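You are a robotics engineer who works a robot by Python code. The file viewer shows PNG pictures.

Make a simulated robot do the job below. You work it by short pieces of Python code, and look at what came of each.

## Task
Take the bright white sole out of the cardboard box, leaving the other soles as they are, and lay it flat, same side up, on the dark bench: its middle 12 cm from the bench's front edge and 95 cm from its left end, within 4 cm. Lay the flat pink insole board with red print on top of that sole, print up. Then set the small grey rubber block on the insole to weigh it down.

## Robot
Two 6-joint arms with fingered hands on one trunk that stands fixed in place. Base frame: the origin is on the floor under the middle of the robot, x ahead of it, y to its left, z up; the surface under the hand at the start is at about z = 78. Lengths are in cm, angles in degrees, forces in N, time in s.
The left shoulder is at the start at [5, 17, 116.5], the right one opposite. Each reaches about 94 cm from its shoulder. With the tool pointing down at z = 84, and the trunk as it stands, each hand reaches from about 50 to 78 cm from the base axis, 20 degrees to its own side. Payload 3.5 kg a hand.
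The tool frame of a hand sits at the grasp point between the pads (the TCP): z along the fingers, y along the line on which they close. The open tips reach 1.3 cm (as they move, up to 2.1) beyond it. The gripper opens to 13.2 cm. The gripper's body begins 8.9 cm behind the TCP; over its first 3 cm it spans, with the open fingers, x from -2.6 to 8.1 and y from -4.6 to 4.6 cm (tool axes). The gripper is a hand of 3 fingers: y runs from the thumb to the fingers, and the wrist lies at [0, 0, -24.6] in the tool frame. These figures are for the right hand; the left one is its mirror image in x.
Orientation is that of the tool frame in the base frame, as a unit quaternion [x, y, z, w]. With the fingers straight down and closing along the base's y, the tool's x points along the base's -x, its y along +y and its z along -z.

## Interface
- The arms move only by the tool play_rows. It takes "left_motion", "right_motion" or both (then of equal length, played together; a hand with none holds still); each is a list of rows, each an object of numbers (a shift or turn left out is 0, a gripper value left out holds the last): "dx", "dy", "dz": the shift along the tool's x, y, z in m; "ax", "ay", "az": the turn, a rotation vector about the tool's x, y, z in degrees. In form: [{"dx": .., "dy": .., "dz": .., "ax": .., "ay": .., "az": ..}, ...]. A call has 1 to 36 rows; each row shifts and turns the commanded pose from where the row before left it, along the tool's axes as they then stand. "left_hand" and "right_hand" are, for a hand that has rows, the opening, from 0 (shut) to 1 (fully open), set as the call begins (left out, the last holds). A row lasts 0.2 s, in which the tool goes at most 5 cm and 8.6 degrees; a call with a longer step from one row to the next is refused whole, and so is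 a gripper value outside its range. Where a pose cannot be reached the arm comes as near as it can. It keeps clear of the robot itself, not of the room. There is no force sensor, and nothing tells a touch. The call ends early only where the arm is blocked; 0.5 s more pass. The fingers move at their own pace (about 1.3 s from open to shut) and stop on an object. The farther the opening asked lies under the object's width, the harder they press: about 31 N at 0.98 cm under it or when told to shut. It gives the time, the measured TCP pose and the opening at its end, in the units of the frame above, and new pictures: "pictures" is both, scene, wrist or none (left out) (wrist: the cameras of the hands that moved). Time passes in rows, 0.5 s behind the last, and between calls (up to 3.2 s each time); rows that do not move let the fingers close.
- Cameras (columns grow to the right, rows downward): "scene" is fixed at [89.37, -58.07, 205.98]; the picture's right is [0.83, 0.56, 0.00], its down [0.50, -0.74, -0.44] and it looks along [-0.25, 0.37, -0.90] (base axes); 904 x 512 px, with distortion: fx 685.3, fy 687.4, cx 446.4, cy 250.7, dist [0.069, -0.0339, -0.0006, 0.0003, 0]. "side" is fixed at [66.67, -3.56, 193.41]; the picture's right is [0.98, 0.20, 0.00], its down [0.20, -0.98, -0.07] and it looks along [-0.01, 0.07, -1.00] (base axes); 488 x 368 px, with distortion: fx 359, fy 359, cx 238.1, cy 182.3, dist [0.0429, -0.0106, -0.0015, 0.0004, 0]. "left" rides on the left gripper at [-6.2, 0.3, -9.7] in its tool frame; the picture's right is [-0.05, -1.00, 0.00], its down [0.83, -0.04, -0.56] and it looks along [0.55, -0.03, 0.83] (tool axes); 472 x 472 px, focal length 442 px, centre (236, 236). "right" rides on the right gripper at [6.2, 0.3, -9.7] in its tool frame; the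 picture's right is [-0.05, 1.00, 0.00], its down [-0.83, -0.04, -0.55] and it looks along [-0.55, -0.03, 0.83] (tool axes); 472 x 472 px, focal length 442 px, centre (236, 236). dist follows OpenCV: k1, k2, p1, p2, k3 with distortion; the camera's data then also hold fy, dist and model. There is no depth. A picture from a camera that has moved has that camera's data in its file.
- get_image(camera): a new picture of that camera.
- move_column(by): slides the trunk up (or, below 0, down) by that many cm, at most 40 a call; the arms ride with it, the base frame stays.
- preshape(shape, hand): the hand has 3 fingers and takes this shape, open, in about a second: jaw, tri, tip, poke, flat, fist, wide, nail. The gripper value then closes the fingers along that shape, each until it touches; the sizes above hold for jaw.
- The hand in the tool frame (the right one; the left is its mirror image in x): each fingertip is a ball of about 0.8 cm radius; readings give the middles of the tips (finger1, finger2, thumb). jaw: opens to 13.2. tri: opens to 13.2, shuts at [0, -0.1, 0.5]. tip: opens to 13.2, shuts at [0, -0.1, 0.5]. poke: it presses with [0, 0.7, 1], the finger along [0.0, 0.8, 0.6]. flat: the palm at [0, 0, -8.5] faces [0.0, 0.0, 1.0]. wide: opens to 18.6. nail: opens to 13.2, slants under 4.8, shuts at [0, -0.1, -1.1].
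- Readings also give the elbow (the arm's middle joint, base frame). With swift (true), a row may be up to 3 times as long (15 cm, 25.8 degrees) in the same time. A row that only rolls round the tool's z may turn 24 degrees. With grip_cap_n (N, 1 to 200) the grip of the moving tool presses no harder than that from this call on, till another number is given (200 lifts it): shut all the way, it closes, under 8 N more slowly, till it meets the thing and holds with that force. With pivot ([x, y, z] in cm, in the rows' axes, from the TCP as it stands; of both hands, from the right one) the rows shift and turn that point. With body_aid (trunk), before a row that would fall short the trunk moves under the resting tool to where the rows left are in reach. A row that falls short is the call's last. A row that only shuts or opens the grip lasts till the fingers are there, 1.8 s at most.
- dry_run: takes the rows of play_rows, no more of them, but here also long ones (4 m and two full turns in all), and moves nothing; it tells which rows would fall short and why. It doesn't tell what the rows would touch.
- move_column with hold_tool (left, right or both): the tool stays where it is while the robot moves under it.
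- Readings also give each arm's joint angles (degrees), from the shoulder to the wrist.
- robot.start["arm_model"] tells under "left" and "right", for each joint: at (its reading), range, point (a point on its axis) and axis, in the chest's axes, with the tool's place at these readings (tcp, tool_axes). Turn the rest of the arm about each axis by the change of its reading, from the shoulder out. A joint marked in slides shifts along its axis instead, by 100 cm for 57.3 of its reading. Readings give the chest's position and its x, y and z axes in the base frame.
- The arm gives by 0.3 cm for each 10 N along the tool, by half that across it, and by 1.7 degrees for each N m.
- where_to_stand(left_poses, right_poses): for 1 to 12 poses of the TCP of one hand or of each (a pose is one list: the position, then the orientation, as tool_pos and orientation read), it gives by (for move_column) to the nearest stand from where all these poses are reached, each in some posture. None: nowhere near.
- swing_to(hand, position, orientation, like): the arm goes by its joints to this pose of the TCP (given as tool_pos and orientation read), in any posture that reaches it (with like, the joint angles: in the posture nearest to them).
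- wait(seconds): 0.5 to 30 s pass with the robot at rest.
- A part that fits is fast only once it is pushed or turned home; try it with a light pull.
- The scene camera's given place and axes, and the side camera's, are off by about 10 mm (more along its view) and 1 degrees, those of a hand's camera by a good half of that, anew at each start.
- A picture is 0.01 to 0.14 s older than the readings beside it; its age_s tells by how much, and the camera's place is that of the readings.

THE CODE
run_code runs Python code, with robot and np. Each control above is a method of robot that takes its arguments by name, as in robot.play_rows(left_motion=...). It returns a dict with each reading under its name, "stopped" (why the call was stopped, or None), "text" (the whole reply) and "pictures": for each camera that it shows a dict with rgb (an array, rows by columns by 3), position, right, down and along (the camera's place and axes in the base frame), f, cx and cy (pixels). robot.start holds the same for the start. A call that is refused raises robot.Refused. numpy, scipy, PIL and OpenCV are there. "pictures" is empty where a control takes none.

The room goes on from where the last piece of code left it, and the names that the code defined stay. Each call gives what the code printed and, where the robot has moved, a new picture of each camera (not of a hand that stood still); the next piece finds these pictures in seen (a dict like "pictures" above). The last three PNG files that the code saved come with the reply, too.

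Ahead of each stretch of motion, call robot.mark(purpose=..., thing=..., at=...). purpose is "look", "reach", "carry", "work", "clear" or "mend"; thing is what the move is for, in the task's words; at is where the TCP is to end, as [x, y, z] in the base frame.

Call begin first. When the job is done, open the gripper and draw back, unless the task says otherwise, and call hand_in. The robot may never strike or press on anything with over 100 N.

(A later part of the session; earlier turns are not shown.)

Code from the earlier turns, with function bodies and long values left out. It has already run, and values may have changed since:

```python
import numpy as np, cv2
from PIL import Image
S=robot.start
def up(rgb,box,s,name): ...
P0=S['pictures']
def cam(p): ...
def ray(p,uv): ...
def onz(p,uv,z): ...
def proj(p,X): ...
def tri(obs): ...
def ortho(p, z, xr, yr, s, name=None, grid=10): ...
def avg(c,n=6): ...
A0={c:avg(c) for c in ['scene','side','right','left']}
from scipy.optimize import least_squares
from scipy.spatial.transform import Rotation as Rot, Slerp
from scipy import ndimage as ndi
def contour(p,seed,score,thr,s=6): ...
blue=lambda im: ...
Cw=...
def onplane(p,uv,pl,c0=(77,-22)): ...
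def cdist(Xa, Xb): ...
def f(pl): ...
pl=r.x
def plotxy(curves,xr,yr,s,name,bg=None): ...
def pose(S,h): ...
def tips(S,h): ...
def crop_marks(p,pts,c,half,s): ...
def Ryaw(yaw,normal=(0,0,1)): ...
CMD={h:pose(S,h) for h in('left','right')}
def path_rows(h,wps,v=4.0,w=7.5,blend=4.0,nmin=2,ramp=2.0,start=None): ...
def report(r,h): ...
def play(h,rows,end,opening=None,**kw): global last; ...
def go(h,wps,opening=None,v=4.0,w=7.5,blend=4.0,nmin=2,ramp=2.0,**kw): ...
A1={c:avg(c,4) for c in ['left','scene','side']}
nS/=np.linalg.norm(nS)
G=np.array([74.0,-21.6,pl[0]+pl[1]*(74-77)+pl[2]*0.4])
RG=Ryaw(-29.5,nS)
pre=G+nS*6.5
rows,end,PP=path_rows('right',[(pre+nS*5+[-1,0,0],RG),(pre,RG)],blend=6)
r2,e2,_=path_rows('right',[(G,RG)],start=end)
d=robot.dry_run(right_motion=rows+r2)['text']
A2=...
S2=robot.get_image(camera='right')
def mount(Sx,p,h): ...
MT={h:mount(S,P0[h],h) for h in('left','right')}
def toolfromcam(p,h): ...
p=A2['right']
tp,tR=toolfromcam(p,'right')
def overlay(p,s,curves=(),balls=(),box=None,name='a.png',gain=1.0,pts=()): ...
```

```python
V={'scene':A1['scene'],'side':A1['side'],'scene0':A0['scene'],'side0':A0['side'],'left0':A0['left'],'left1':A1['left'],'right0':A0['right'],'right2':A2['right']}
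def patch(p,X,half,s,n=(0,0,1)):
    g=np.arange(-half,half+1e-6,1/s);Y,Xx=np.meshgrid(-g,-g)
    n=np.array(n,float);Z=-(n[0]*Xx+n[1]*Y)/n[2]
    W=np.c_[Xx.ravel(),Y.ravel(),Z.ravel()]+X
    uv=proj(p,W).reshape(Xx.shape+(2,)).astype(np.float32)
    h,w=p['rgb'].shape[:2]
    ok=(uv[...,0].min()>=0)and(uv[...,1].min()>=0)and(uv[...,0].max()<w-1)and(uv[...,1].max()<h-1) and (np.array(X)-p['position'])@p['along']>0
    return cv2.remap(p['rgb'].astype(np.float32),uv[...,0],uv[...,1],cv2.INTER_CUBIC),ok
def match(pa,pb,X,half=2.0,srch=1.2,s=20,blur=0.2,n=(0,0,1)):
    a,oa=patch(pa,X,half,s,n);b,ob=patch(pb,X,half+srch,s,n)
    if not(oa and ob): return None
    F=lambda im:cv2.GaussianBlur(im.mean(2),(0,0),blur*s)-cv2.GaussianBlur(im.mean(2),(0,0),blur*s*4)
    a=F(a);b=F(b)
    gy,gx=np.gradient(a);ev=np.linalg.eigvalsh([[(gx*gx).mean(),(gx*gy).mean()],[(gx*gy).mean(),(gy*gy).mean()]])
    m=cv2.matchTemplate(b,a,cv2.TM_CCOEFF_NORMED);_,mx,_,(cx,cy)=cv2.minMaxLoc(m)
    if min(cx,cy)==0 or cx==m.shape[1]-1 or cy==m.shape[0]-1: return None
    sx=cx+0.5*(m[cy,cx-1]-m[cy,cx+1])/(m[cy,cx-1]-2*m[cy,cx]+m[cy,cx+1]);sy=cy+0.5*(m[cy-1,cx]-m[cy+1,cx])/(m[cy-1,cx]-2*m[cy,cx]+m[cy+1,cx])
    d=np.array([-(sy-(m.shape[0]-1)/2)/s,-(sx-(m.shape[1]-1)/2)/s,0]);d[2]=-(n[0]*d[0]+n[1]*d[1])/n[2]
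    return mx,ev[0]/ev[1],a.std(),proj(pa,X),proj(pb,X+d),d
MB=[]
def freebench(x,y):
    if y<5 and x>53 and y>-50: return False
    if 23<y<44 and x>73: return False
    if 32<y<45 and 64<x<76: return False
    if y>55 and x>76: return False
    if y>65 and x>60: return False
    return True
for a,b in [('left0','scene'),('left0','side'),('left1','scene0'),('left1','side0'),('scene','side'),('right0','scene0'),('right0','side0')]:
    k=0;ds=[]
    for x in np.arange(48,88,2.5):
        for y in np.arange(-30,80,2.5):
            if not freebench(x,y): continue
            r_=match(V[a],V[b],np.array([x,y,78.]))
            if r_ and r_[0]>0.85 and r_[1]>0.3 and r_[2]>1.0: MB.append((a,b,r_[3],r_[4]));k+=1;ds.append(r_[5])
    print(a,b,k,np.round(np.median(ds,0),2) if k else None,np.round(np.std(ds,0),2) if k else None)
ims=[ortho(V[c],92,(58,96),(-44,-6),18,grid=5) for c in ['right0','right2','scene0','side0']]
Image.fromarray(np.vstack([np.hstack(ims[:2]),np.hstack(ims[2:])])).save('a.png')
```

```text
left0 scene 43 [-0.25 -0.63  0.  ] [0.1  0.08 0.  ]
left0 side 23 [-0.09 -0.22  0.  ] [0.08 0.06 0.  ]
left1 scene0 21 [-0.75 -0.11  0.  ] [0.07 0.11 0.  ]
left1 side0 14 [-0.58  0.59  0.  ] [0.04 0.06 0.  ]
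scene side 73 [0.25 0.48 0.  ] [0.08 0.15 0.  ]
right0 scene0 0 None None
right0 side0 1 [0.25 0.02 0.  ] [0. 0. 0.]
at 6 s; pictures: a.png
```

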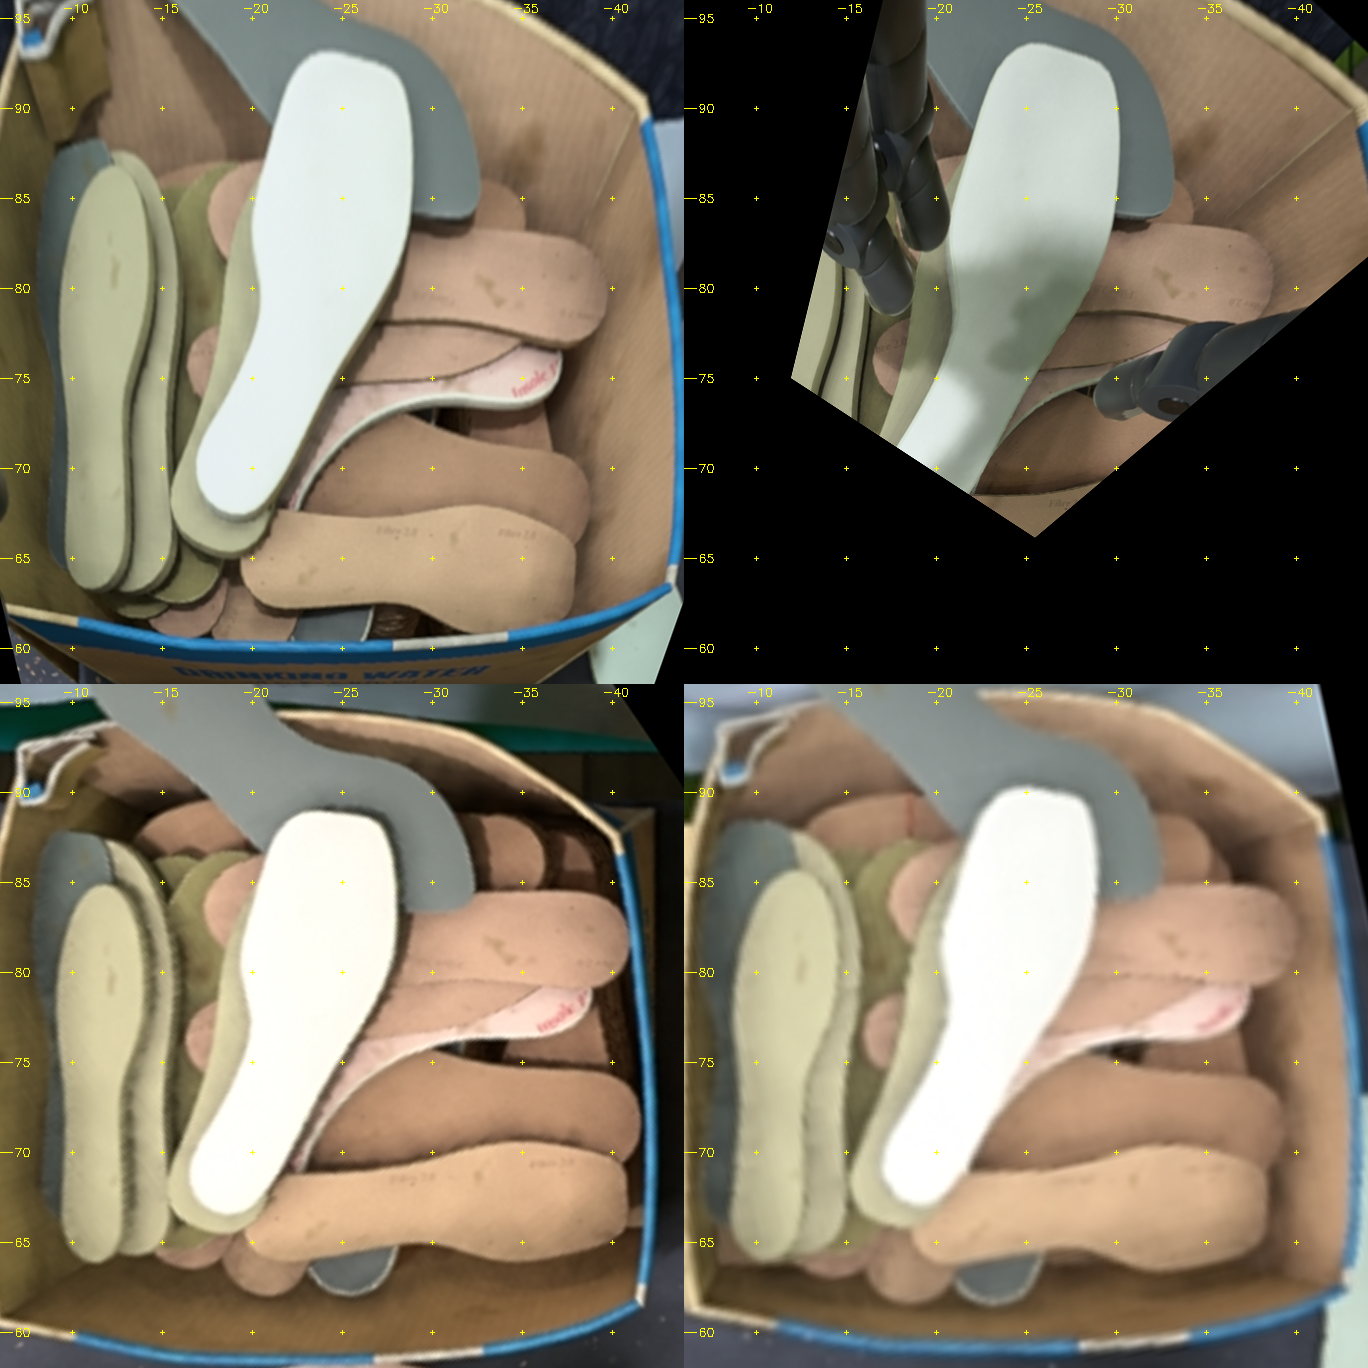

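```python
def o2uv(c,col,row): return proj(V[c],[96-row/18,-6-col/18,92])
raw=[dict(right0=(490,290),right2=(484,282),scene0=(498,263),side0=(485,256)),
dict(right0=(115,270),scene0=(110,294),side0=(118,282)),
dict(right0=(454,538),scene0=(484,492),side0=(450,496)),
dict(right0=(397,532),scene0=(413,494)),
dict(right0=(530,385),scene0=(560,336),side0=(529,336)),
dict(right0=(645,105),right2=(678,108),scene0=(618,151),side0=(636,124)),
dict(right0=(307,577),scene0=(310,537),side0=(290,546)),
dict(right0=(475,213),right2=(481,211),scene0=(470,221),side0=(470,210))]
FT=[]
for d in raw:
    ob={c:o2uv(c,*q) for c,q in d.items()};X,res=tri([(V[c],u) for c,u in ob.items()])
    o={'right0':proj(V['right0'],onz(V['right0'],ob['right0'],X[2]))};X0=onz(V['right0'],ob['right0'],X[2]);sc=[]
    for c in ob:
        if c=='right0': continue
        r_=match(V['right0'],V[c],X0,half=1.2,srch=1.0,blur=0.15)
        sc.append((c,None if r_ is None else (round(r_[0],2),r_[5].round(2))))
        if r_ and r_[0]>0.75:o[c]=r_[4]
    print(X.round(1),res,sc)
    if len(o)>1:FT.append(o)
for X in [(52.6,-16.8),(53,-24.6),(52.4,-22.7),(52.7,-8)]:
    o={}
    for c in('scene0','side0'):
        r_=match(V['right0'],V[c],np.array([*X,78.1]),half=1.0,srch=0.9,blur=0.15)
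        print(X,c,r_ and (round(r_[0],2),round(r_[1],2),r_[5].round(2)))
        if r_ and r_[0]>0.8 and r_[1]>0.1: MB.append(('right0',c,r_[3],r_[4]))
# sole edge in the near view: refine along normals
def refine_edge(p,uv,rng=8,sign=-1,ch=2,sig=0.8):
    im=ndi.gaussian_filter(p['rgb'][...,ch].astype(float),sig);k=10
    tg=np.roll(uv,-k,0)-np.roll(uv,k,0);tg/=np.linalg.norm(tg,axis=1,keepdims=True);nr=np.c_[tg[:,1],-tg[:,0]]
    if np.mean(np.sum((uv-uv.mean(0))*nr,1))<0:nr=-nr
    t=np.arange(-rng,rng,0.1);Q=uv[:,None]+t[None,:,None]*nr[:,None]
    v=ndi.map_coordinates(im,[Q[...,1],Q[...,0]],order=3,mode='nearest');g=np.gradient(v,axis=1)*sign
    i=g.argmax(1);out=Q[np.arange(len(uv)),i]
    h,w=im.shape
    return out,(Q.min((1,2))>1)&(Q[...,0].max(1)<w-2)&(Q[...,1].max(1)<h-2)
Cs={}
for c,c0 in[('scene0','scene'),('side0','side'),('right0','right')]:
    Cs[c]=ndi.gaussian_filter1d(refine_edge(V[c],ndi.gaussian_filter1d(Cw[c0],4,axis=0,mode='wrap'),2,sig=0.5)[0],4,axis=0,mode='wrap')
u=proj(V['right2'],onplane(V['right0'],Cs['right0'],pl))+[-8,1]
u2,ok=refine_edge(V['right2'],u,7);ok&=~((u2[:,0]>330)&(u2[:,1]>228)&(u2[:,1]<280))
Cs['right2']=u2[ok]
im=overlay(V['right2'],2.5,name=None)
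for q in Cs['right2'][::4]: cv2.circle(im,tuple(((q+0.5)*2.5-0.5).round().astype(int).tolist()),1,(255,0,0),-1)
Image.fromarray(im).save('a.png')
```

```text
[ 81.5 -33.5  90.8] [0.19, 0.39, 0.2, 0.56] [('right2', (0.95, array([ 0.14, -0.19, -0.  ]))), ('scene0', (0.92, array([-0.01,  0.09, -0.  ]))), ('side0', (0.93, array([ 0.58,  0.1 , -0.  ])))]
[ 80.  -12.6  93. ] [0.16, 0.23, 0.25] [('scene0', (0.72, array([-0.27,  0.21, -0.  ]))), ('side0', (0.9, array([ 0.25,  0.31, -0.  ])))]
[ 68.3 -32.   88.6] [0.01, 0.25, 0.24] [('scene0', (0.66, array([-0.44,  0.19, -0.  ]))), ('side0', (0.7, array([ 0.11,  0.1 , -0.  ])))]
[ 68.1 -28.3  89.5] [0.05, 0.05] [('scene0', (0.9, array([-0.2 ,  0.78, -0.  ])))]
[ 77.3 -36.5  89. ] [0.06, 0.31, 0.36] [('scene0', (0.84, array([-0.09,  0.22, -0.  ]))), ('side0', (0.74, array([ 0.34,  0.35, -0.  ])))]
[ 88.  -40.8  93.8] [0.18, 0.42, 0.37, 0.77] [('right2', None), ('scene0', (0.76, array([-0.31,  0.15, -0.  ]))), ('side0', None)]
[ 65.6 -22.7  89.3] [0.33, 0.27, 0.08] [('scene0', None), ('side0', None)]
[ 83.9 -32.2  92.3] [0.15, 0.18, 0.19, 0.4] [('right2', (0.88, array([ 0.03,  0.54, -0.  ]))), ('scene0', None), ('side0', None)]
(52.6, -16.8) scene0 (0.74, np.float32(0.42), array([-0.12,  0.05, -0.  ]))
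(52.6, -16.8) side0 (0.79, np.float32(0.42), array([ 0.26,  0.2 , -0.  ]))
(53, -24.6) scene0 (0.75, np.float32(0.35), array([-0.1 ,  0.13, -0.  ]))
(53, -24.6) side0 (0.67, np.float32(0.35), array([ 0.26,  0.2 , -0.  ]))
(52.4, -22.7) scene0 (0.95, np.float32(0.37), array([-0.1 ,  0.16, -0.  ]))
(52.4, -22.7) side0 (0.89, np.float32(0.37), array([ 0.29,  0.28, -0.  ]))
(52.7, -8) scene0 (0.62, np.float32(0.4), array([ 0.15,  0.16, -0.  ]))
(52.7, -8) side0 (0.67, np.float32(0.4), array([ 0.48,  0.33, -0.  ]))
at 6 s; pictures: a.png
```

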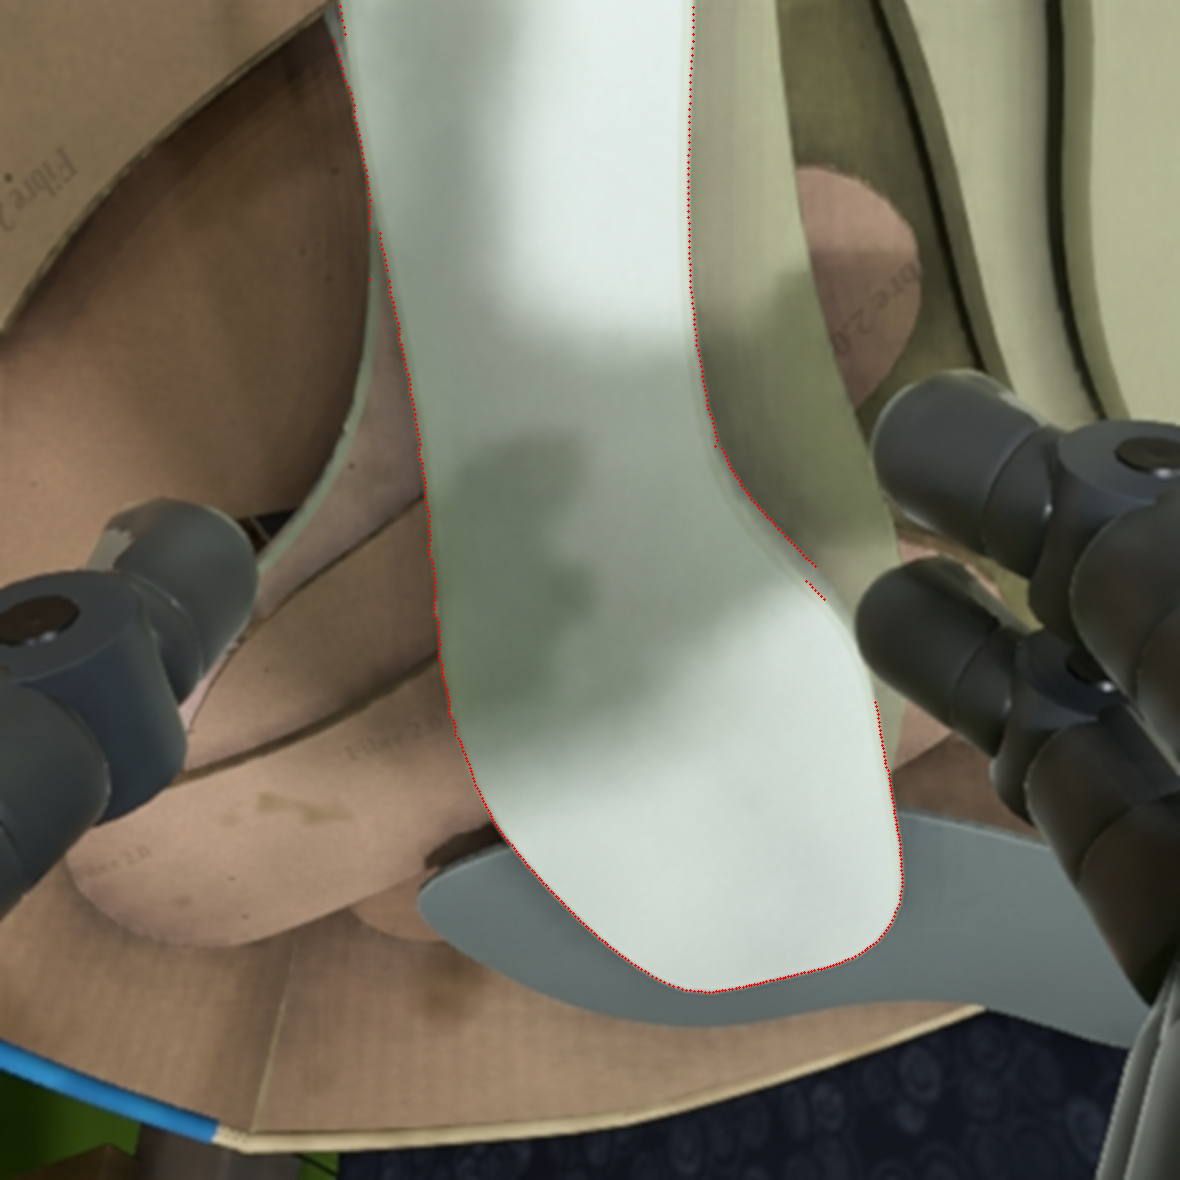

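```python
def corr(p,e):
    q=dict(p);R=np.array([p['right'],p['down'],p['along']],float)
    q['position']=np.array(p['position'],float)+R.T@e[:3]
    R2=(R.T@Rot.from_rotvec(np.radians(e[3:6])).as_matrix()).T
    q['right'],q['down'],q['along']=R2;return q
grp=lambda c:c.rstrip('0123456789')
GI={'scene':0,'side':6,'left':12,'right':18}
HV=['left0','left1','right0','right2']
from collections import defaultdict
MBg=defaultdict(list)
for a,b,ua,ub in MB: MBg[(a,b)].append(np.r_[ua,ub])
MBg={k:np.array(v) for k,v in MBg.items()}
tipT=np.array([[1.2,4.2,0.5],[-1.2,4.2,0.5],[0,-4.28,0.38]])
tipuv=(np.array([[948,445],[920,622],[185,570]])+0.5)/2.5-0.5
tp2,tR2=tp,tR
T0=np.vstack([tips(S,'left'),tips(S,'right')])
# fingertip sightings in fixed cameras (offsets in 12x crops)
fx_obs=[('scene0',T0[2],np.array([-18,28])/12),('scene0',T0[5],np.array([-12,28])/12),('side0',T0[2],np.array([0,-2])/12),('side0',T0[3],np.array([3,-3])/12),('side0',T0[4],np.array([3,-3])/12)]
def views(x):
    W={}
    for c in V:
        q=corr(V[c],x[GI[grp(c)]:GI[grp(c)]+6])
        if c in HV: i=33+6*HV.index(c);q=corr(q,x[i:i+6])
        W[c]=q
    return W
def res(x,verbose=False):
    W=views(x);zb=x[24];plx=x[25:28];out={}
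    sg=np.array([.6,.6,1,.6,.6,.6]*2+[.35,.35,.5,.4,.4,.4]*2)
    out['prior']=np.r_[x[:24]/sg,(zb-78)/0.7,x[28:32]/0.08,x[32]/0.2,x[33:]/np.tile([.06,.06,.06,.08,.08,.08],len(HV))]
    for (a,b),m in MBg.items():
        out[a+b]=((onz(W[a],m[:,:2],zb)-onz(W[b],m[:,2:],zb)).reshape(-1,3)[:,:2]/0.08/max(1,np.sqrt(len(m)/12))).ravel()
    o=[]
    for ft in FT:
        X,_=tri([(W[c],u) for c,u in ft.items()])
        for c,u in ft.items(): o+=list((proj(W[c],X)-u)/(1.5 if 'right' in c else 0.7))
    out['ft']=np.array(o)
    ref=onplane(W['right0'],Cs['right0'],plx)
    for j,c in enumerate(['scene0','side0','right2']):
        u=Cs[c][::len(Cs[c])//50];out['c'+c]=(cdist(onplane(W[c],u,plx),ref)-x[28+j])/0.1
    Tt=tipT.copy();Tt[:,1]-=np.sign(Tt[:,1])*x[32]
    out['tips']=((proj(W['right2'],tp2+tR2.apply(Tt))-tipuv)/4).ravel()
    out['fx']=np.concatenate([(proj(W[c],X)-proj(V[c],X)-d)/1.0 for c,X,d in fx_obs])
    if verbose: print({k:round(float(np.sqrt((v**2).mean())),2) for k,v in out.items()})
    return np.concatenate(list(out.values()))
x0=np.zeros(33+6*len(HV));x0[24]=78;x0[25:28]=pl
rb=least_squares(res,x0,loss='soft_l1',f_scale=2,diff_step=None,x_scale=1.0,jac='3-point',max_nfev=30)
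xb=rb.x;res(xb,True);sd=np.sqrt(np.diag(np.linalg.inv(rb.jac.T@rb.jac)))
for k,i in GI.items():print(k,xb[i:i+6].round(2),sd[i:i+6].round(2))
print('zb',xb[24].round(2),sd[24].round(2),'pl',xb[25:28].round(3),sd[25:28].round(3),xb[28:33].round(2))
W=views(xb);plS=xb[25:28];ZB=xb[24]
plotxy([onplane(W[c],Cs[c],plS) for c in Cs],(62,94),(-34,-10),30,'a.png')
print('left end',onz(W['left1'],np.array([[750,955],[545,939]])/2.5-0.3,ZB).round(2))
```

```text
{'prior': 0.46, 'left0scene': 0.28, 'left0side': 0.46, 'left1scene0': 0.49, 'left1side0': 0.44, 'sceneside': 0.25, 'right0side0': 0.86, 'right0scene0': 0.91, 'ft': 0.65, 'cscene0': 0.19, 'cside0': 0.67, 'cright2': 0.51, 'tips': 0.47, 'fx': 0.6}
scene [-0.3  -0.6  -0.07 -0.17  0.19  0.04] [0.22 0.26 0.31 0.12 0.1  0.11]
side [-0.    0.5   0.7   0.19 -0.12  0.35] [0.28 0.3  0.22 0.16 0.15 0.11]
left [0.23 0.33 0.32 0.24 0.12 0.6 ] [0.16 0.17 0.13 0.21 0.2  0.14]
right [ 0.3  -0.02 -0.42 -0.16 -0.03  0.12] [0.1  0.1  0.13 0.19 0.19 0.16]
zb 78.2 0.15 pl [94.144  0.111  0.095] [0.071 0.004 0.01 ] [-0.    0.01  0.01 -0.    0.02]
left end [[ 45.66 104.4   78.2 ]
 [ 60.96 104.75  78.2 ]]
at 6 s; pictures: a.png
```

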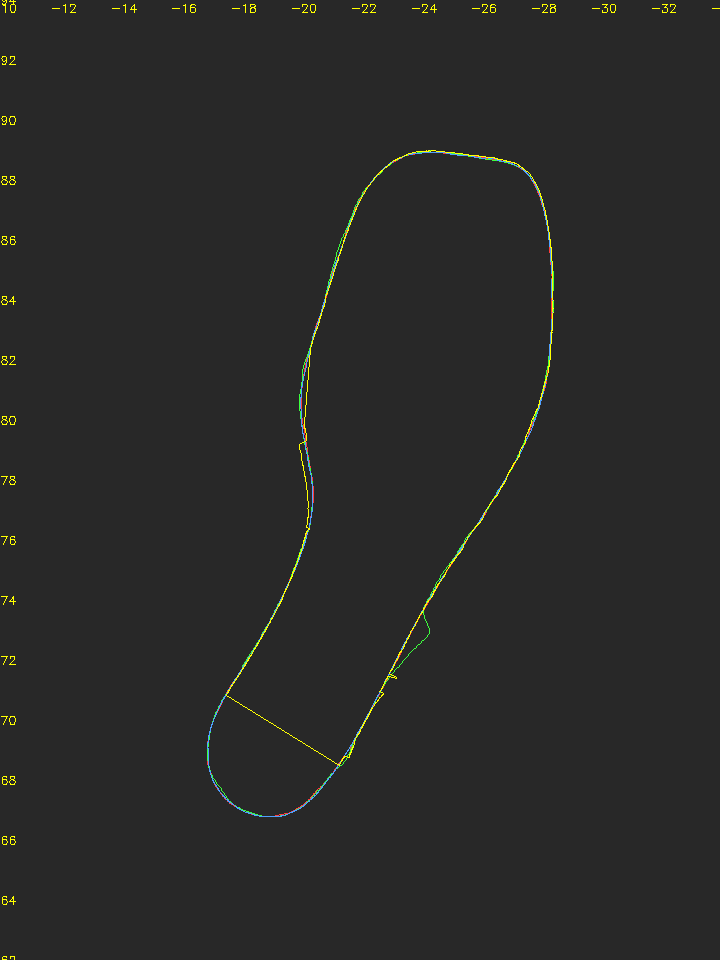

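```python
nS=np.array([-plS[1],-plS[2],1]);nS/=np.linalg.norm(nS)
XS=onplane(W['right0'],Cs['right0'],plS)
cur=[XS-nS*h for h in(0,0.5,1.0)]
a=overlay(W['right0'],8,cur,box=(200,205,355,345),name='a.png',gain=1.4)
b=overlay(W['right0'],8,box=(200,205,355,345),name='b.png',gain=1.4)
c=overlay(W['right2'],6,[cur[1],cur[2]],box=(240,110,380,290),name=None,gain=1.0)
d=overlay(W['right2'],6,box=(240,110,380,290),name=None,gain=1.0)
Image.fromarray(np.hstack([c,d])).save('c.png')
```

```text
at 6 s; pictures: a.png, b.png, c.png
```

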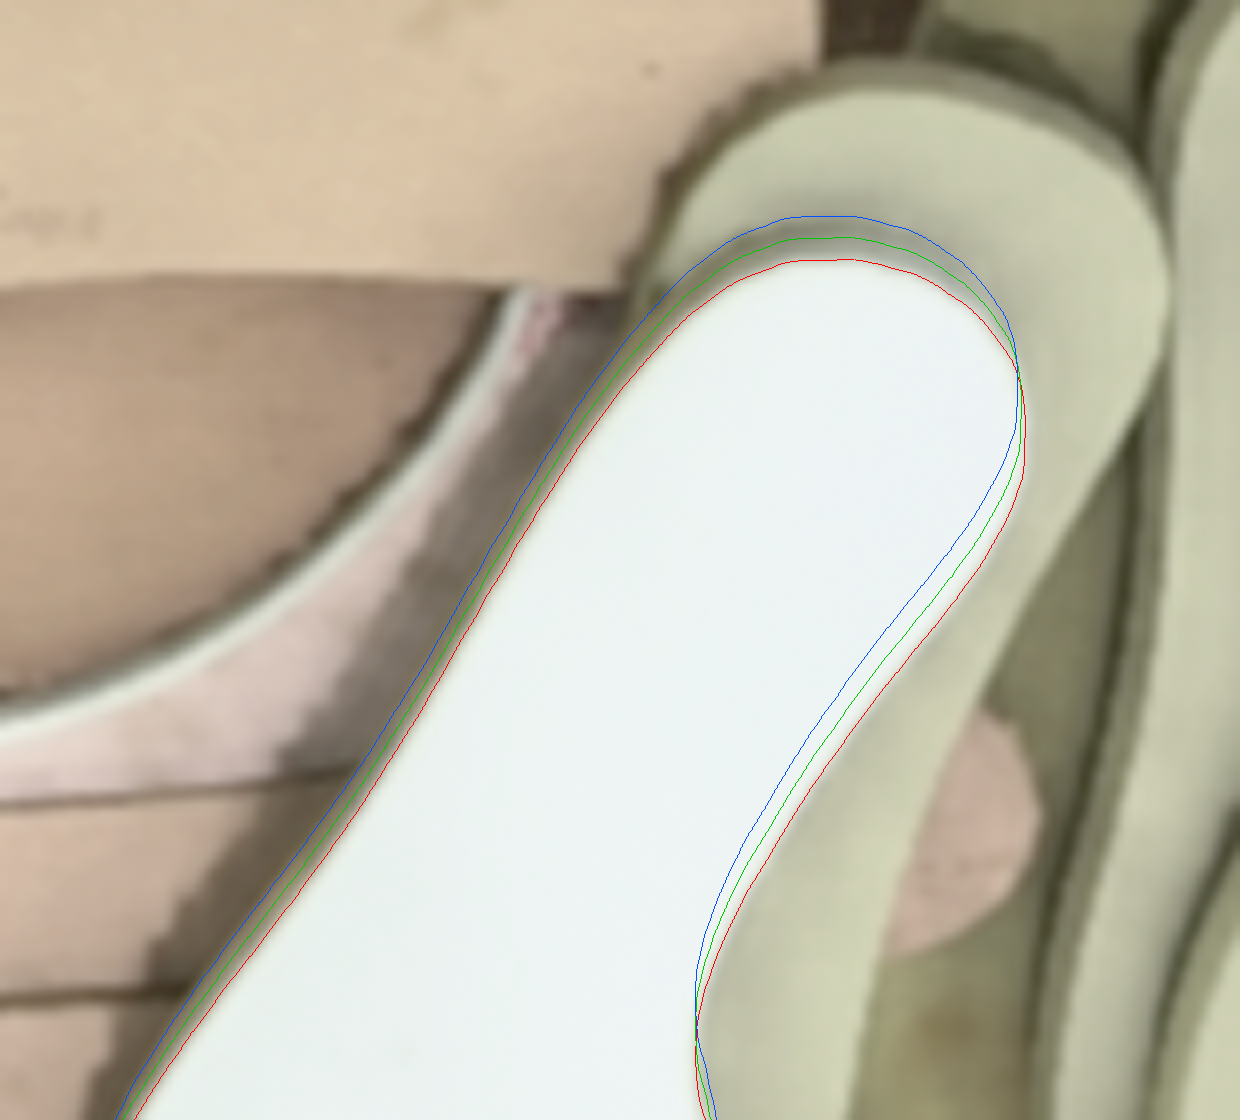

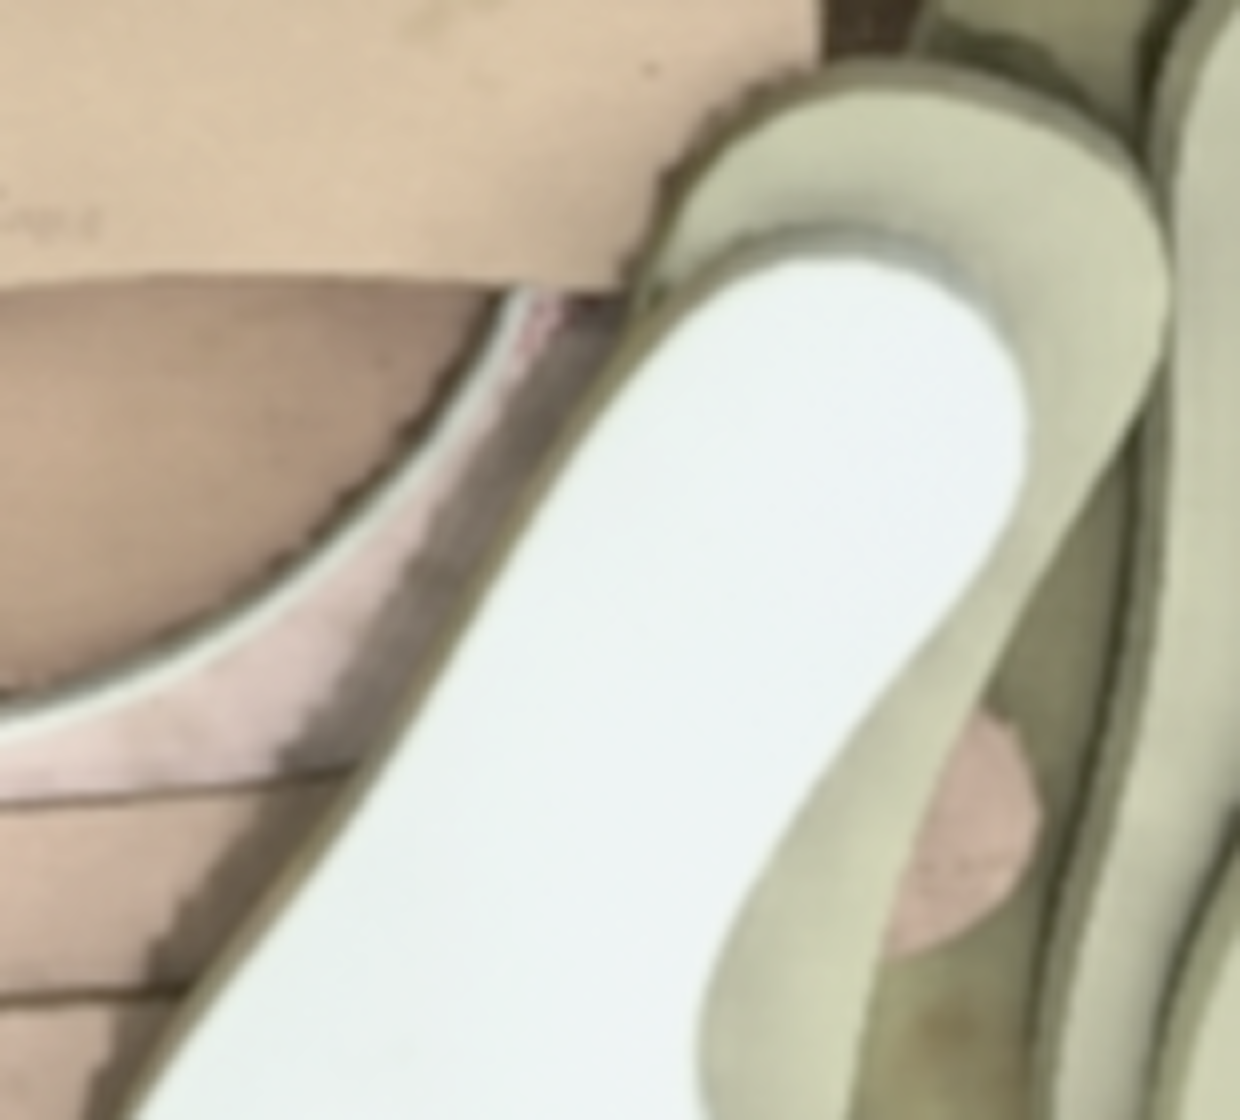

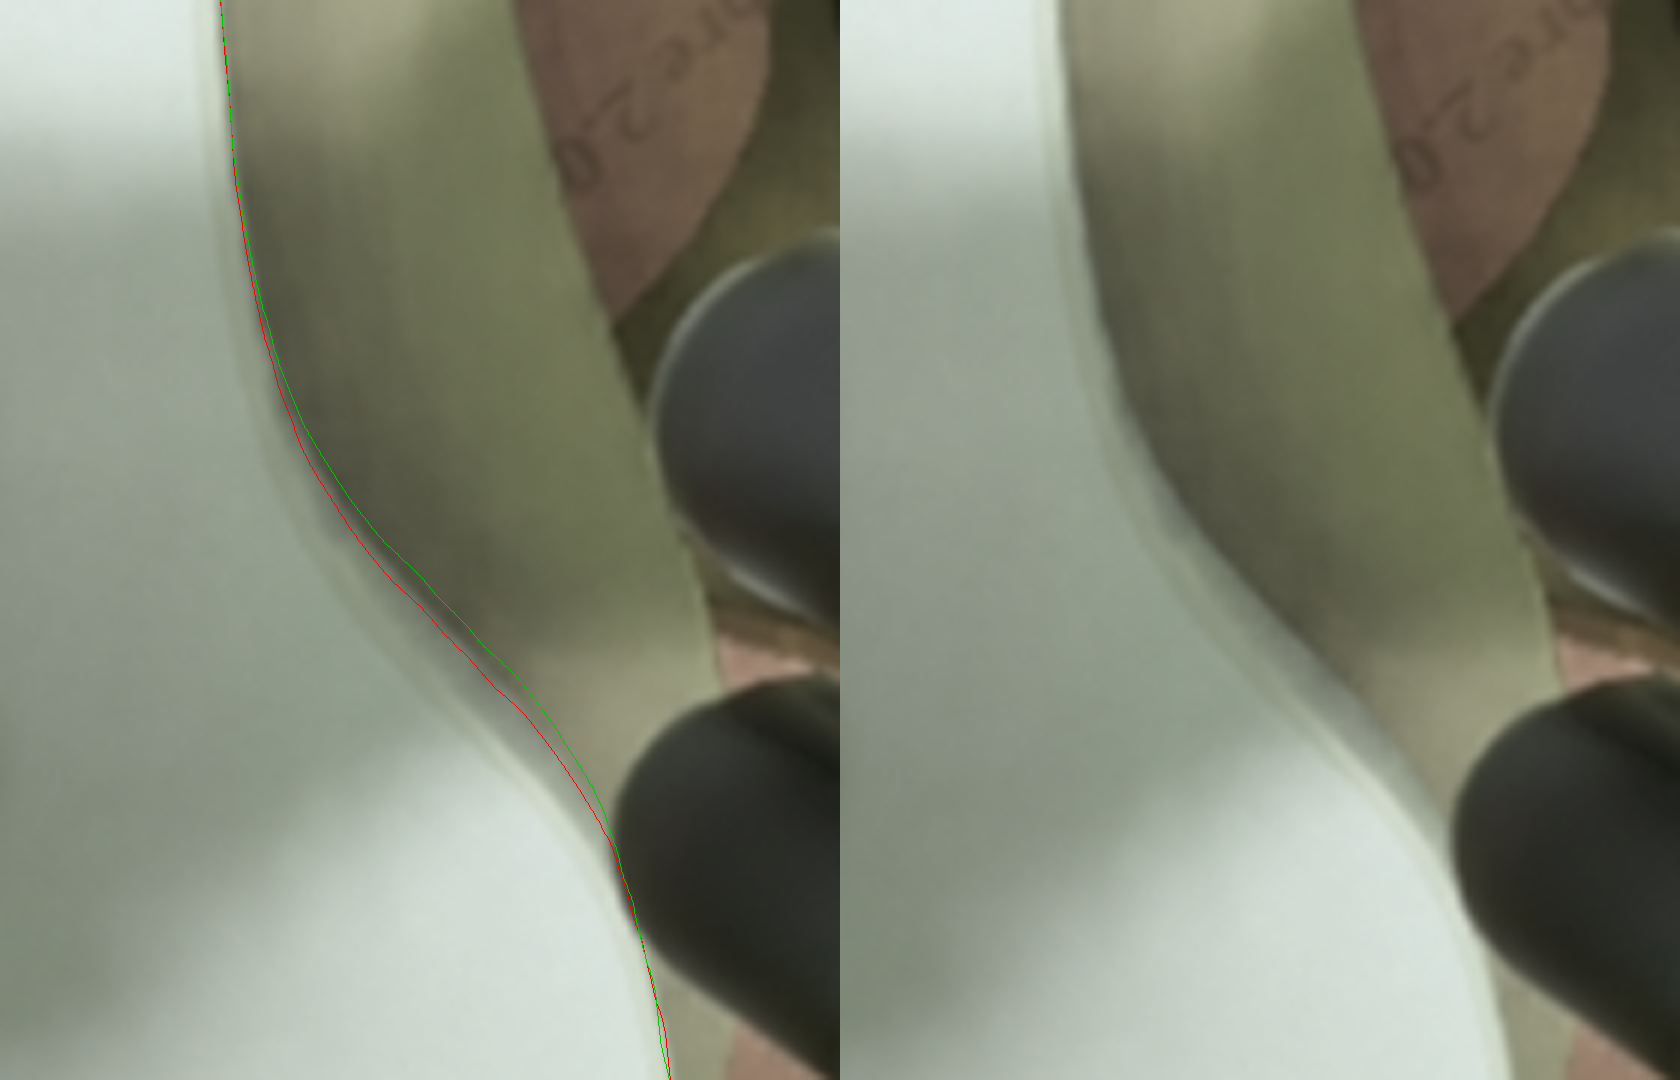

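```python
from scipy.interpolate import splprep,splev
pts=np.array([(665,250),(720,160),(800,108),(890,90),(1000,108),(1100,160),(1160,240),(1165,330),(1125,430),(1060,540),(990,680),(925,820),(880,960),(855,1100)])/8+[200,205]-0.44
pts=np.vstack([pts,np.array([(620,770),(590,835),(550,890)])/5+[180,200]-0.4])
tck,_=splprep(pts.T,s=0.5);u0=np.array(splev(np.linspace(0,1,400),tck)).T
def refine_open(p,uv,rng,inside,sig=0.6):
    im=p['rgb'].astype(float);f_=ndi.gaussian_filter(2*im[...,1]-im[...,0]*1.0,sig)
    tg=np.gradient(ndi.gaussian_filter1d(uv,5,axis=0,mode='nearest'),axis=0);tg/=np.linalg.norm(tg,axis=1,keepdims=True);nr=np.c_[tg[:,1],-tg[:,0]]
    if np.mean(np.sum((uv-inside)*nr,1))<0:nr=-nr
    t=np.arange(-rng,rng,0.1);Q=uv[:,None]+t[None,:,None]*nr[:,None]
    v=ndi.map_coordinates(f_,[Q[...,1],Q[...,0]],order=3,mode='nearest');i=(-np.gradient(v,axis=1)).argmax(1)
    h,w=f_.shape
    return Q[np.arange(len(uv)),i],(Q.min((1,2))>1)&(Q[...,0].max(1)<w-2)&(Q[...,1].max(1)<h-2)&(i>0)&(i<len(t)-1)
plO=plS-[0.8,0,0]
Co={'right0':ndi.gaussian_filter1d(refine_open(W['right0'],u0,2,proj(W['right0'],[73,-21,93]))[0],3,axis=0,mode='nearest')}
for it in range(2):
    XO=onplane(W['right0'],Co['right0'],plO)
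    for c,rg in[('scene0',2),('side0',1.5),('right2',7)]:
        u,ok=refine_open(W[c],proj(W[c],XO),rg,proj(W[c],[73,-21,93]))
        ok[:20]=False;ok[-20:]=False
        if c=='right2': ok&=u[:,1]<160
        Co[c]=u[ok]
    def fo(q):
        ref=onplane(W['right0'],Co['right0'],q)
        return np.r_[np.concatenate([cdist(onplane(W[c],Co[c],q),ref) for c in('scene0','side0','right2')])/0.1/3,(q[1:]-plS[1:])/0.04]
    ro=least_squares(fo,plO,loss='soft_l1',f_scale=0.3);plO=ro.x;print(plO.round(3),np.std(ro.fun))
zat=lambda q,x,y:q[0]+q[1]*(x-77)+q[2]*(y+22)
for xy in[(68,-18),(73.5,-18.2),(76,-19.4),(80,-19.5)]:print(xy,round(zat(plS,*xy)-zat(plO,*xy),2))
plotxy([XS]+[onplane(W[c],Co[c],plO) for c in Co],(62,94),(-34,-10),30,'a.png')
```

```text
[92.842  0.102  0.107] 0.12626920114956264
[92.836  0.103  0.11 ] 0.13203423052480878
(68, -18) 1.17
(73.5, -18.2) 1.22
(76, -19.4) 1.26
(80, -19.5) 1.3
at 6 s; pictures: a.png
```

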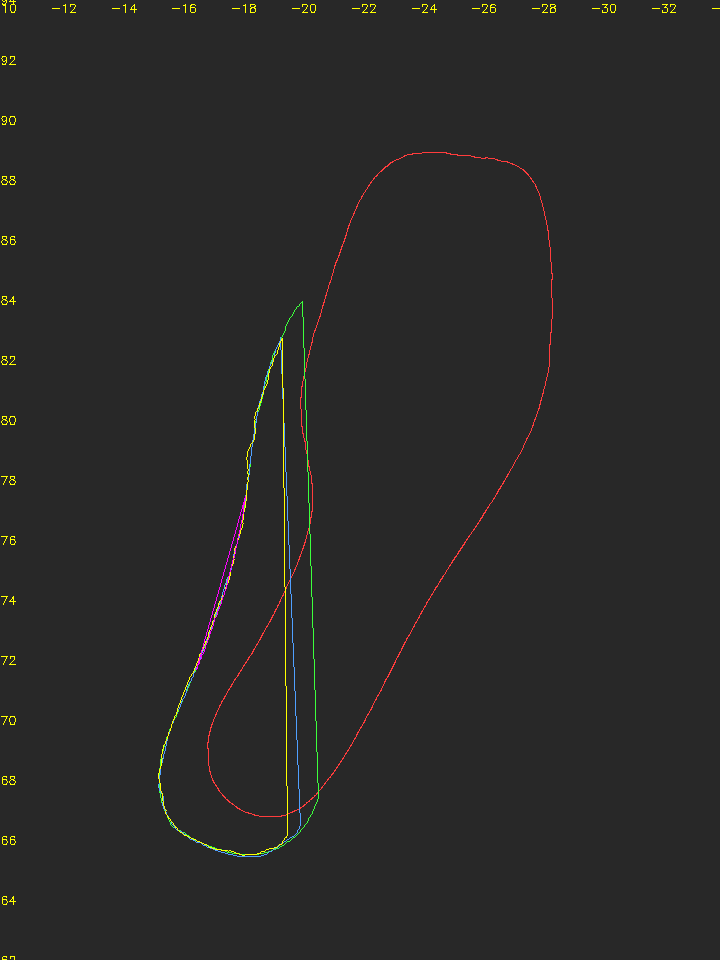

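```python
def Rhead(head,n):
    n=np.array(n,float);n/=np.linalg.norm(n);a=np.array([np.cos(np.radians(head)),np.sin(np.radians(head)),0]);a[2]=-(a@n)/n[2];a/=np.linalg.norm(a)
    return Rot.from_matrix(np.c_[-a,np.cross(-n,-a),-n])
for head in(-27,-29,-31):
    RG=Rhead(head,nS);c=np.array([74.2,-21.75,zat(plS,74.2,-21.75)])
    L=RG.inv().apply(XS-c)
    print(head,[(x,round(L[(abs(L[:,0]-x)<0.15)&(L[:,1]>0),1].mean(),2),round(L[(abs(L[:,0]-x)<0.15)&(L[:,1]<0),1].mean(),2)) for x in(3,2,1.2,0,-1.2,-2,-3)])
```

```text
-27 [(3, np.float64(2.12), np.float64(-2.29)), (2, np.float64(2.08), np.float64(-2.29)), (1.2, np.float64(2.08), np.float64(-2.29)), (0, np.float64(2.13), np.float64(-2.31)), (-1.2, np.float64(2.31), np.float64(-2.37)), (-2, np.float64(2.55), np.float64(-2.44)), (-3, np.float64(3.14), np.float64(-2.54))]
-29 [(3, np.float64(2.01), np.float64(-2.4)), (2, np.float64(2.01), np.float64(-2.36)), (1.2, np.float64(2.04), np.float64(-2.34)), (0, np.float64(2.14), np.float64(-2.31)), (-1.2, np.float64(2.37), np.float64(-2.32)), (-2, np.float64(2.67), np.float64(-2.36)), (-3, np.float64(3.35), np.float64(-2.43))]
-31 [(3, np.float64(1.9), np.float64(-2.51)), (2, np.float64(1.94), np.float64(-2.44)), (1.2, np.float64(2.01), np.float64(-2.38)), (0, np.float64(2.15), np.float64(-2.32)), (-1.2, np.float64(2.44), np.float64(-2.28)), (-2, np.float64(2.79), np.float64(-2.29)), (-3, np.float64(3.55), np.float64(-2.32))]
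at 6 s; pictures: none, as the robot has not moved
```

```python
RG=Rhead(-27,nS);G=c+RG.apply([0.4,-0.03,0])+nS*0.15
print(G.round(2))
robot.mark(purpose='reach',thing='bright white sole',at=G.round(1).tolist())
go('right',[(G+nS*2.5,RG),(G,RG)],opening=6.0/13.2,v=1.6,w=2.0,blend=1.5)
A3={c_:avg(c_,3) for c_ in ['right']};S3=last
eR=xb[18:24];eL=xb[12:18];eSc=xb[0:6];eSd=xb[6:12]
p=corr(A3['right'],eR);tp,tR=toolfromcam(A3['right'],'right');print(tp.round(2))
_=overlay(p,2.5,[XS,onplane(W['right0'],Co['right0'],plO)],tp+tR.apply(last['right_fingertips']),gain=1.3)
```

```text
[ 73.81 -21.61  93.98]
right t 8.3 stopped None pos [ 73.84 -21.41  93.99] err [0.03 0.2  0.01] rot err [-0.44 -0.02 -0.26] open 5.88 tips [[1.23, 3.85, 0.52], [-1.16, 3.76, 0.53], [0.05, -3.87, 0.44]] J [5.4, 91.6, 0.0, 14.1, 5.5, -85.8, -68.5] chest [-0.17, -0.31, 116.39]
[ 73.94 -21.52  93.94]
at 9 s; pictures: scene, right, side, a.png
```

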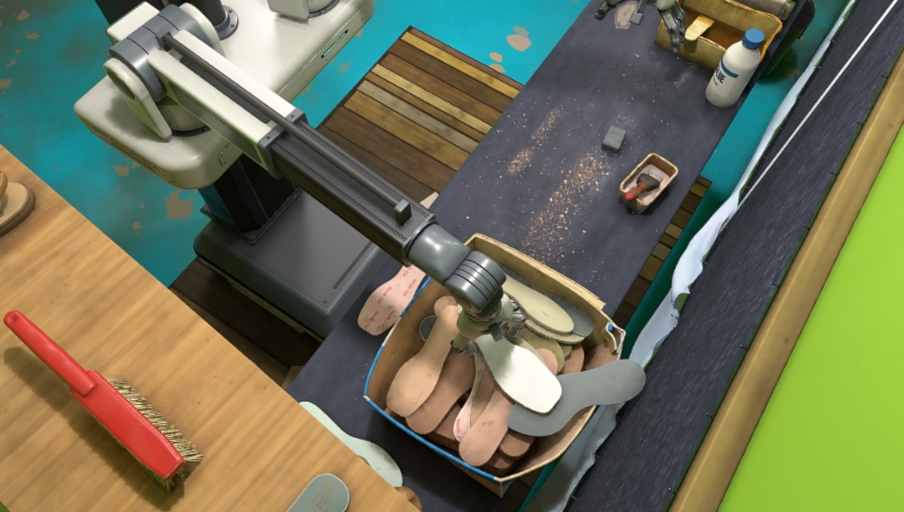

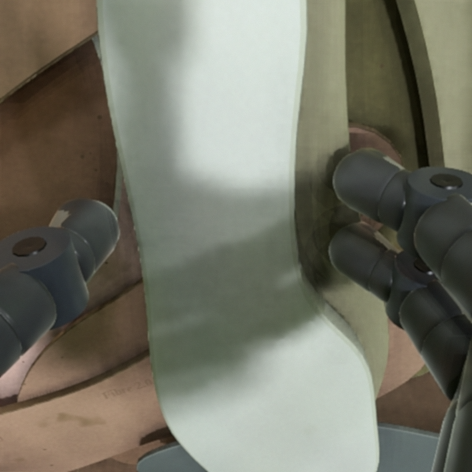

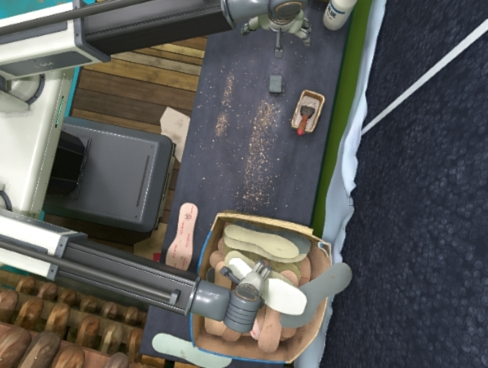

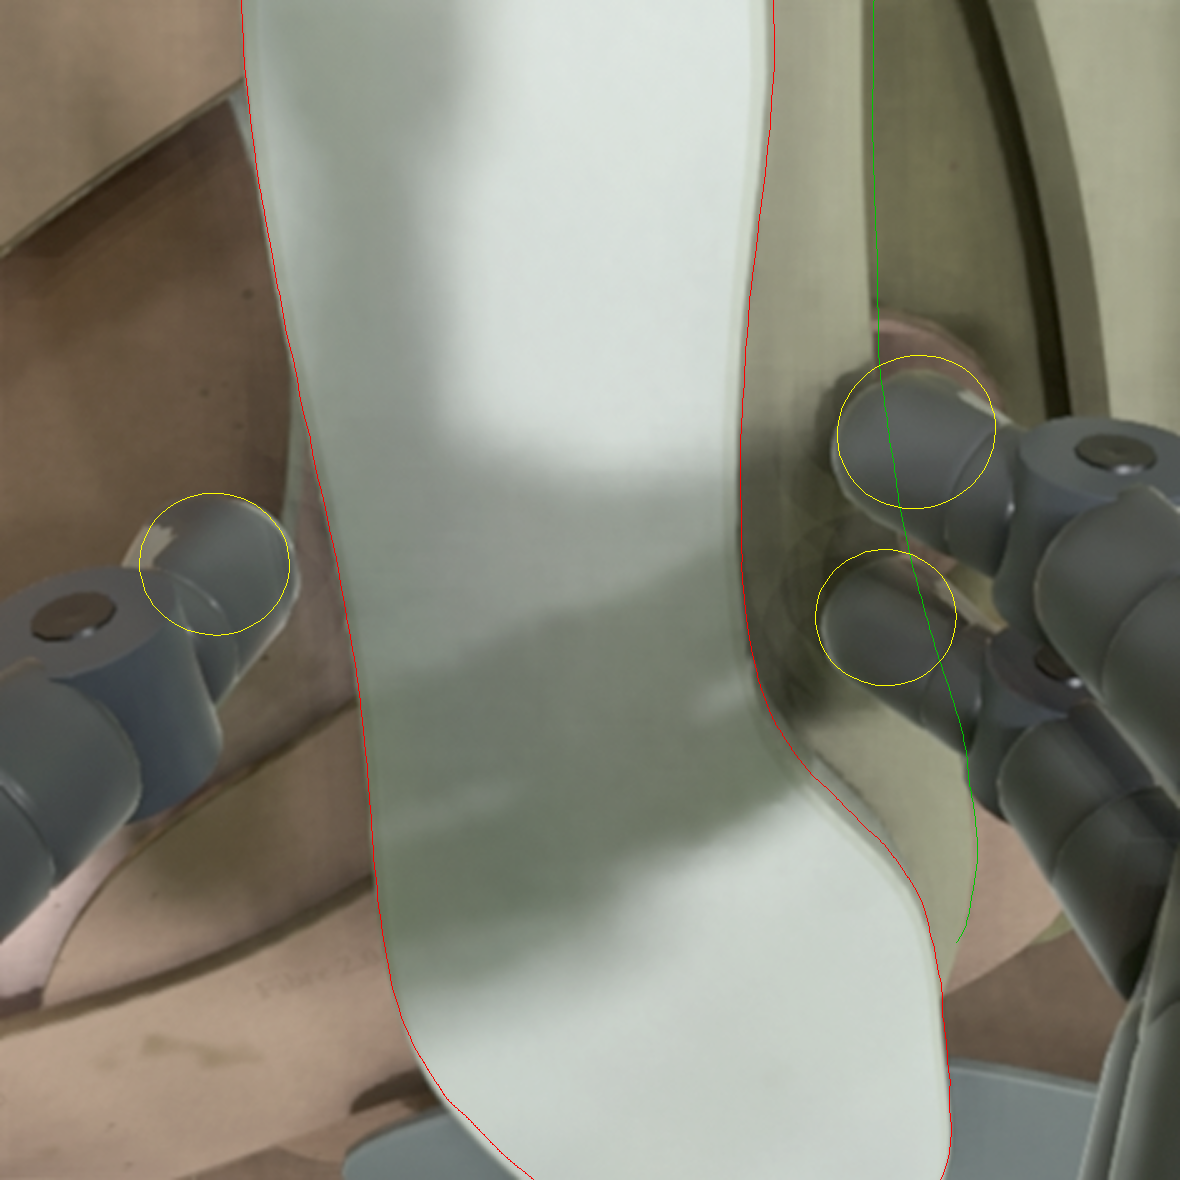

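```python
G2=G+RG.apply([0,-0.12,0])
rows,end,_=path_rows('right',[(G2,RG)],nmin=2)
Z=dict(dx=0.0)
play('right',rows+[Z]*3,end,opening=0.0,grip_cap_n=16)
S4=last
if 3.8<last['right_opening']<4.8:
    robot.mark(purpose='carry',thing='bright white sole',at=[57.5,15.5,79.3])
    go('right',[(G2+nS*6,RG)],v=1.8)
    A4={c_:avg(c_,3) for c_ in ['right']};S5=last
    p=corr(A4['right'],eR);tp,tR=toolfromcam(A4['right'],'right')
    gp,gR=pose(S4,'right');XST=gR.inv().apply(XS-gp)
    _=overlay(p,2.5,[tp+tR.apply(XST),onplane(W['right0'],Co['right0'],plO)],tp+tR.apply(last['right_fingertips']),gain=1.3)
```

```text
right t 11.0 stopped None pos [ 73.71 -21.57  93.97] err [-0.05  0.15  0.01] rot err [-0.31  0.06 -0.13] open 4.24 tips [[1.19, 3.01, 0.52], [-1.25, 3.06, 0.51], [0.04, -2.81, 0.38]] J [5.5, 91.6, 0.0, 14.1, 5.5, -85.9, -68.7] chest [-0.16, -0.31, 116.39]
right t 12.7 stopped None pos [ 73.2  -22.08  99.89] err [ 0.1   0.2  -0.01] rot err [-0.31  0.06 -0.13] open 4.24 tips [[1.19, 3.01, 0.52], [-1.25, 3.06, 0.51], [0.04, -2.81, 0.38]] J [6.1, 96.7, 0.0, 14.0, 5.5, -91.0, -68.7] chest [-0.16, -0.31, 116.39]
at 13 s; pictures: scene, right, side, a.png
```

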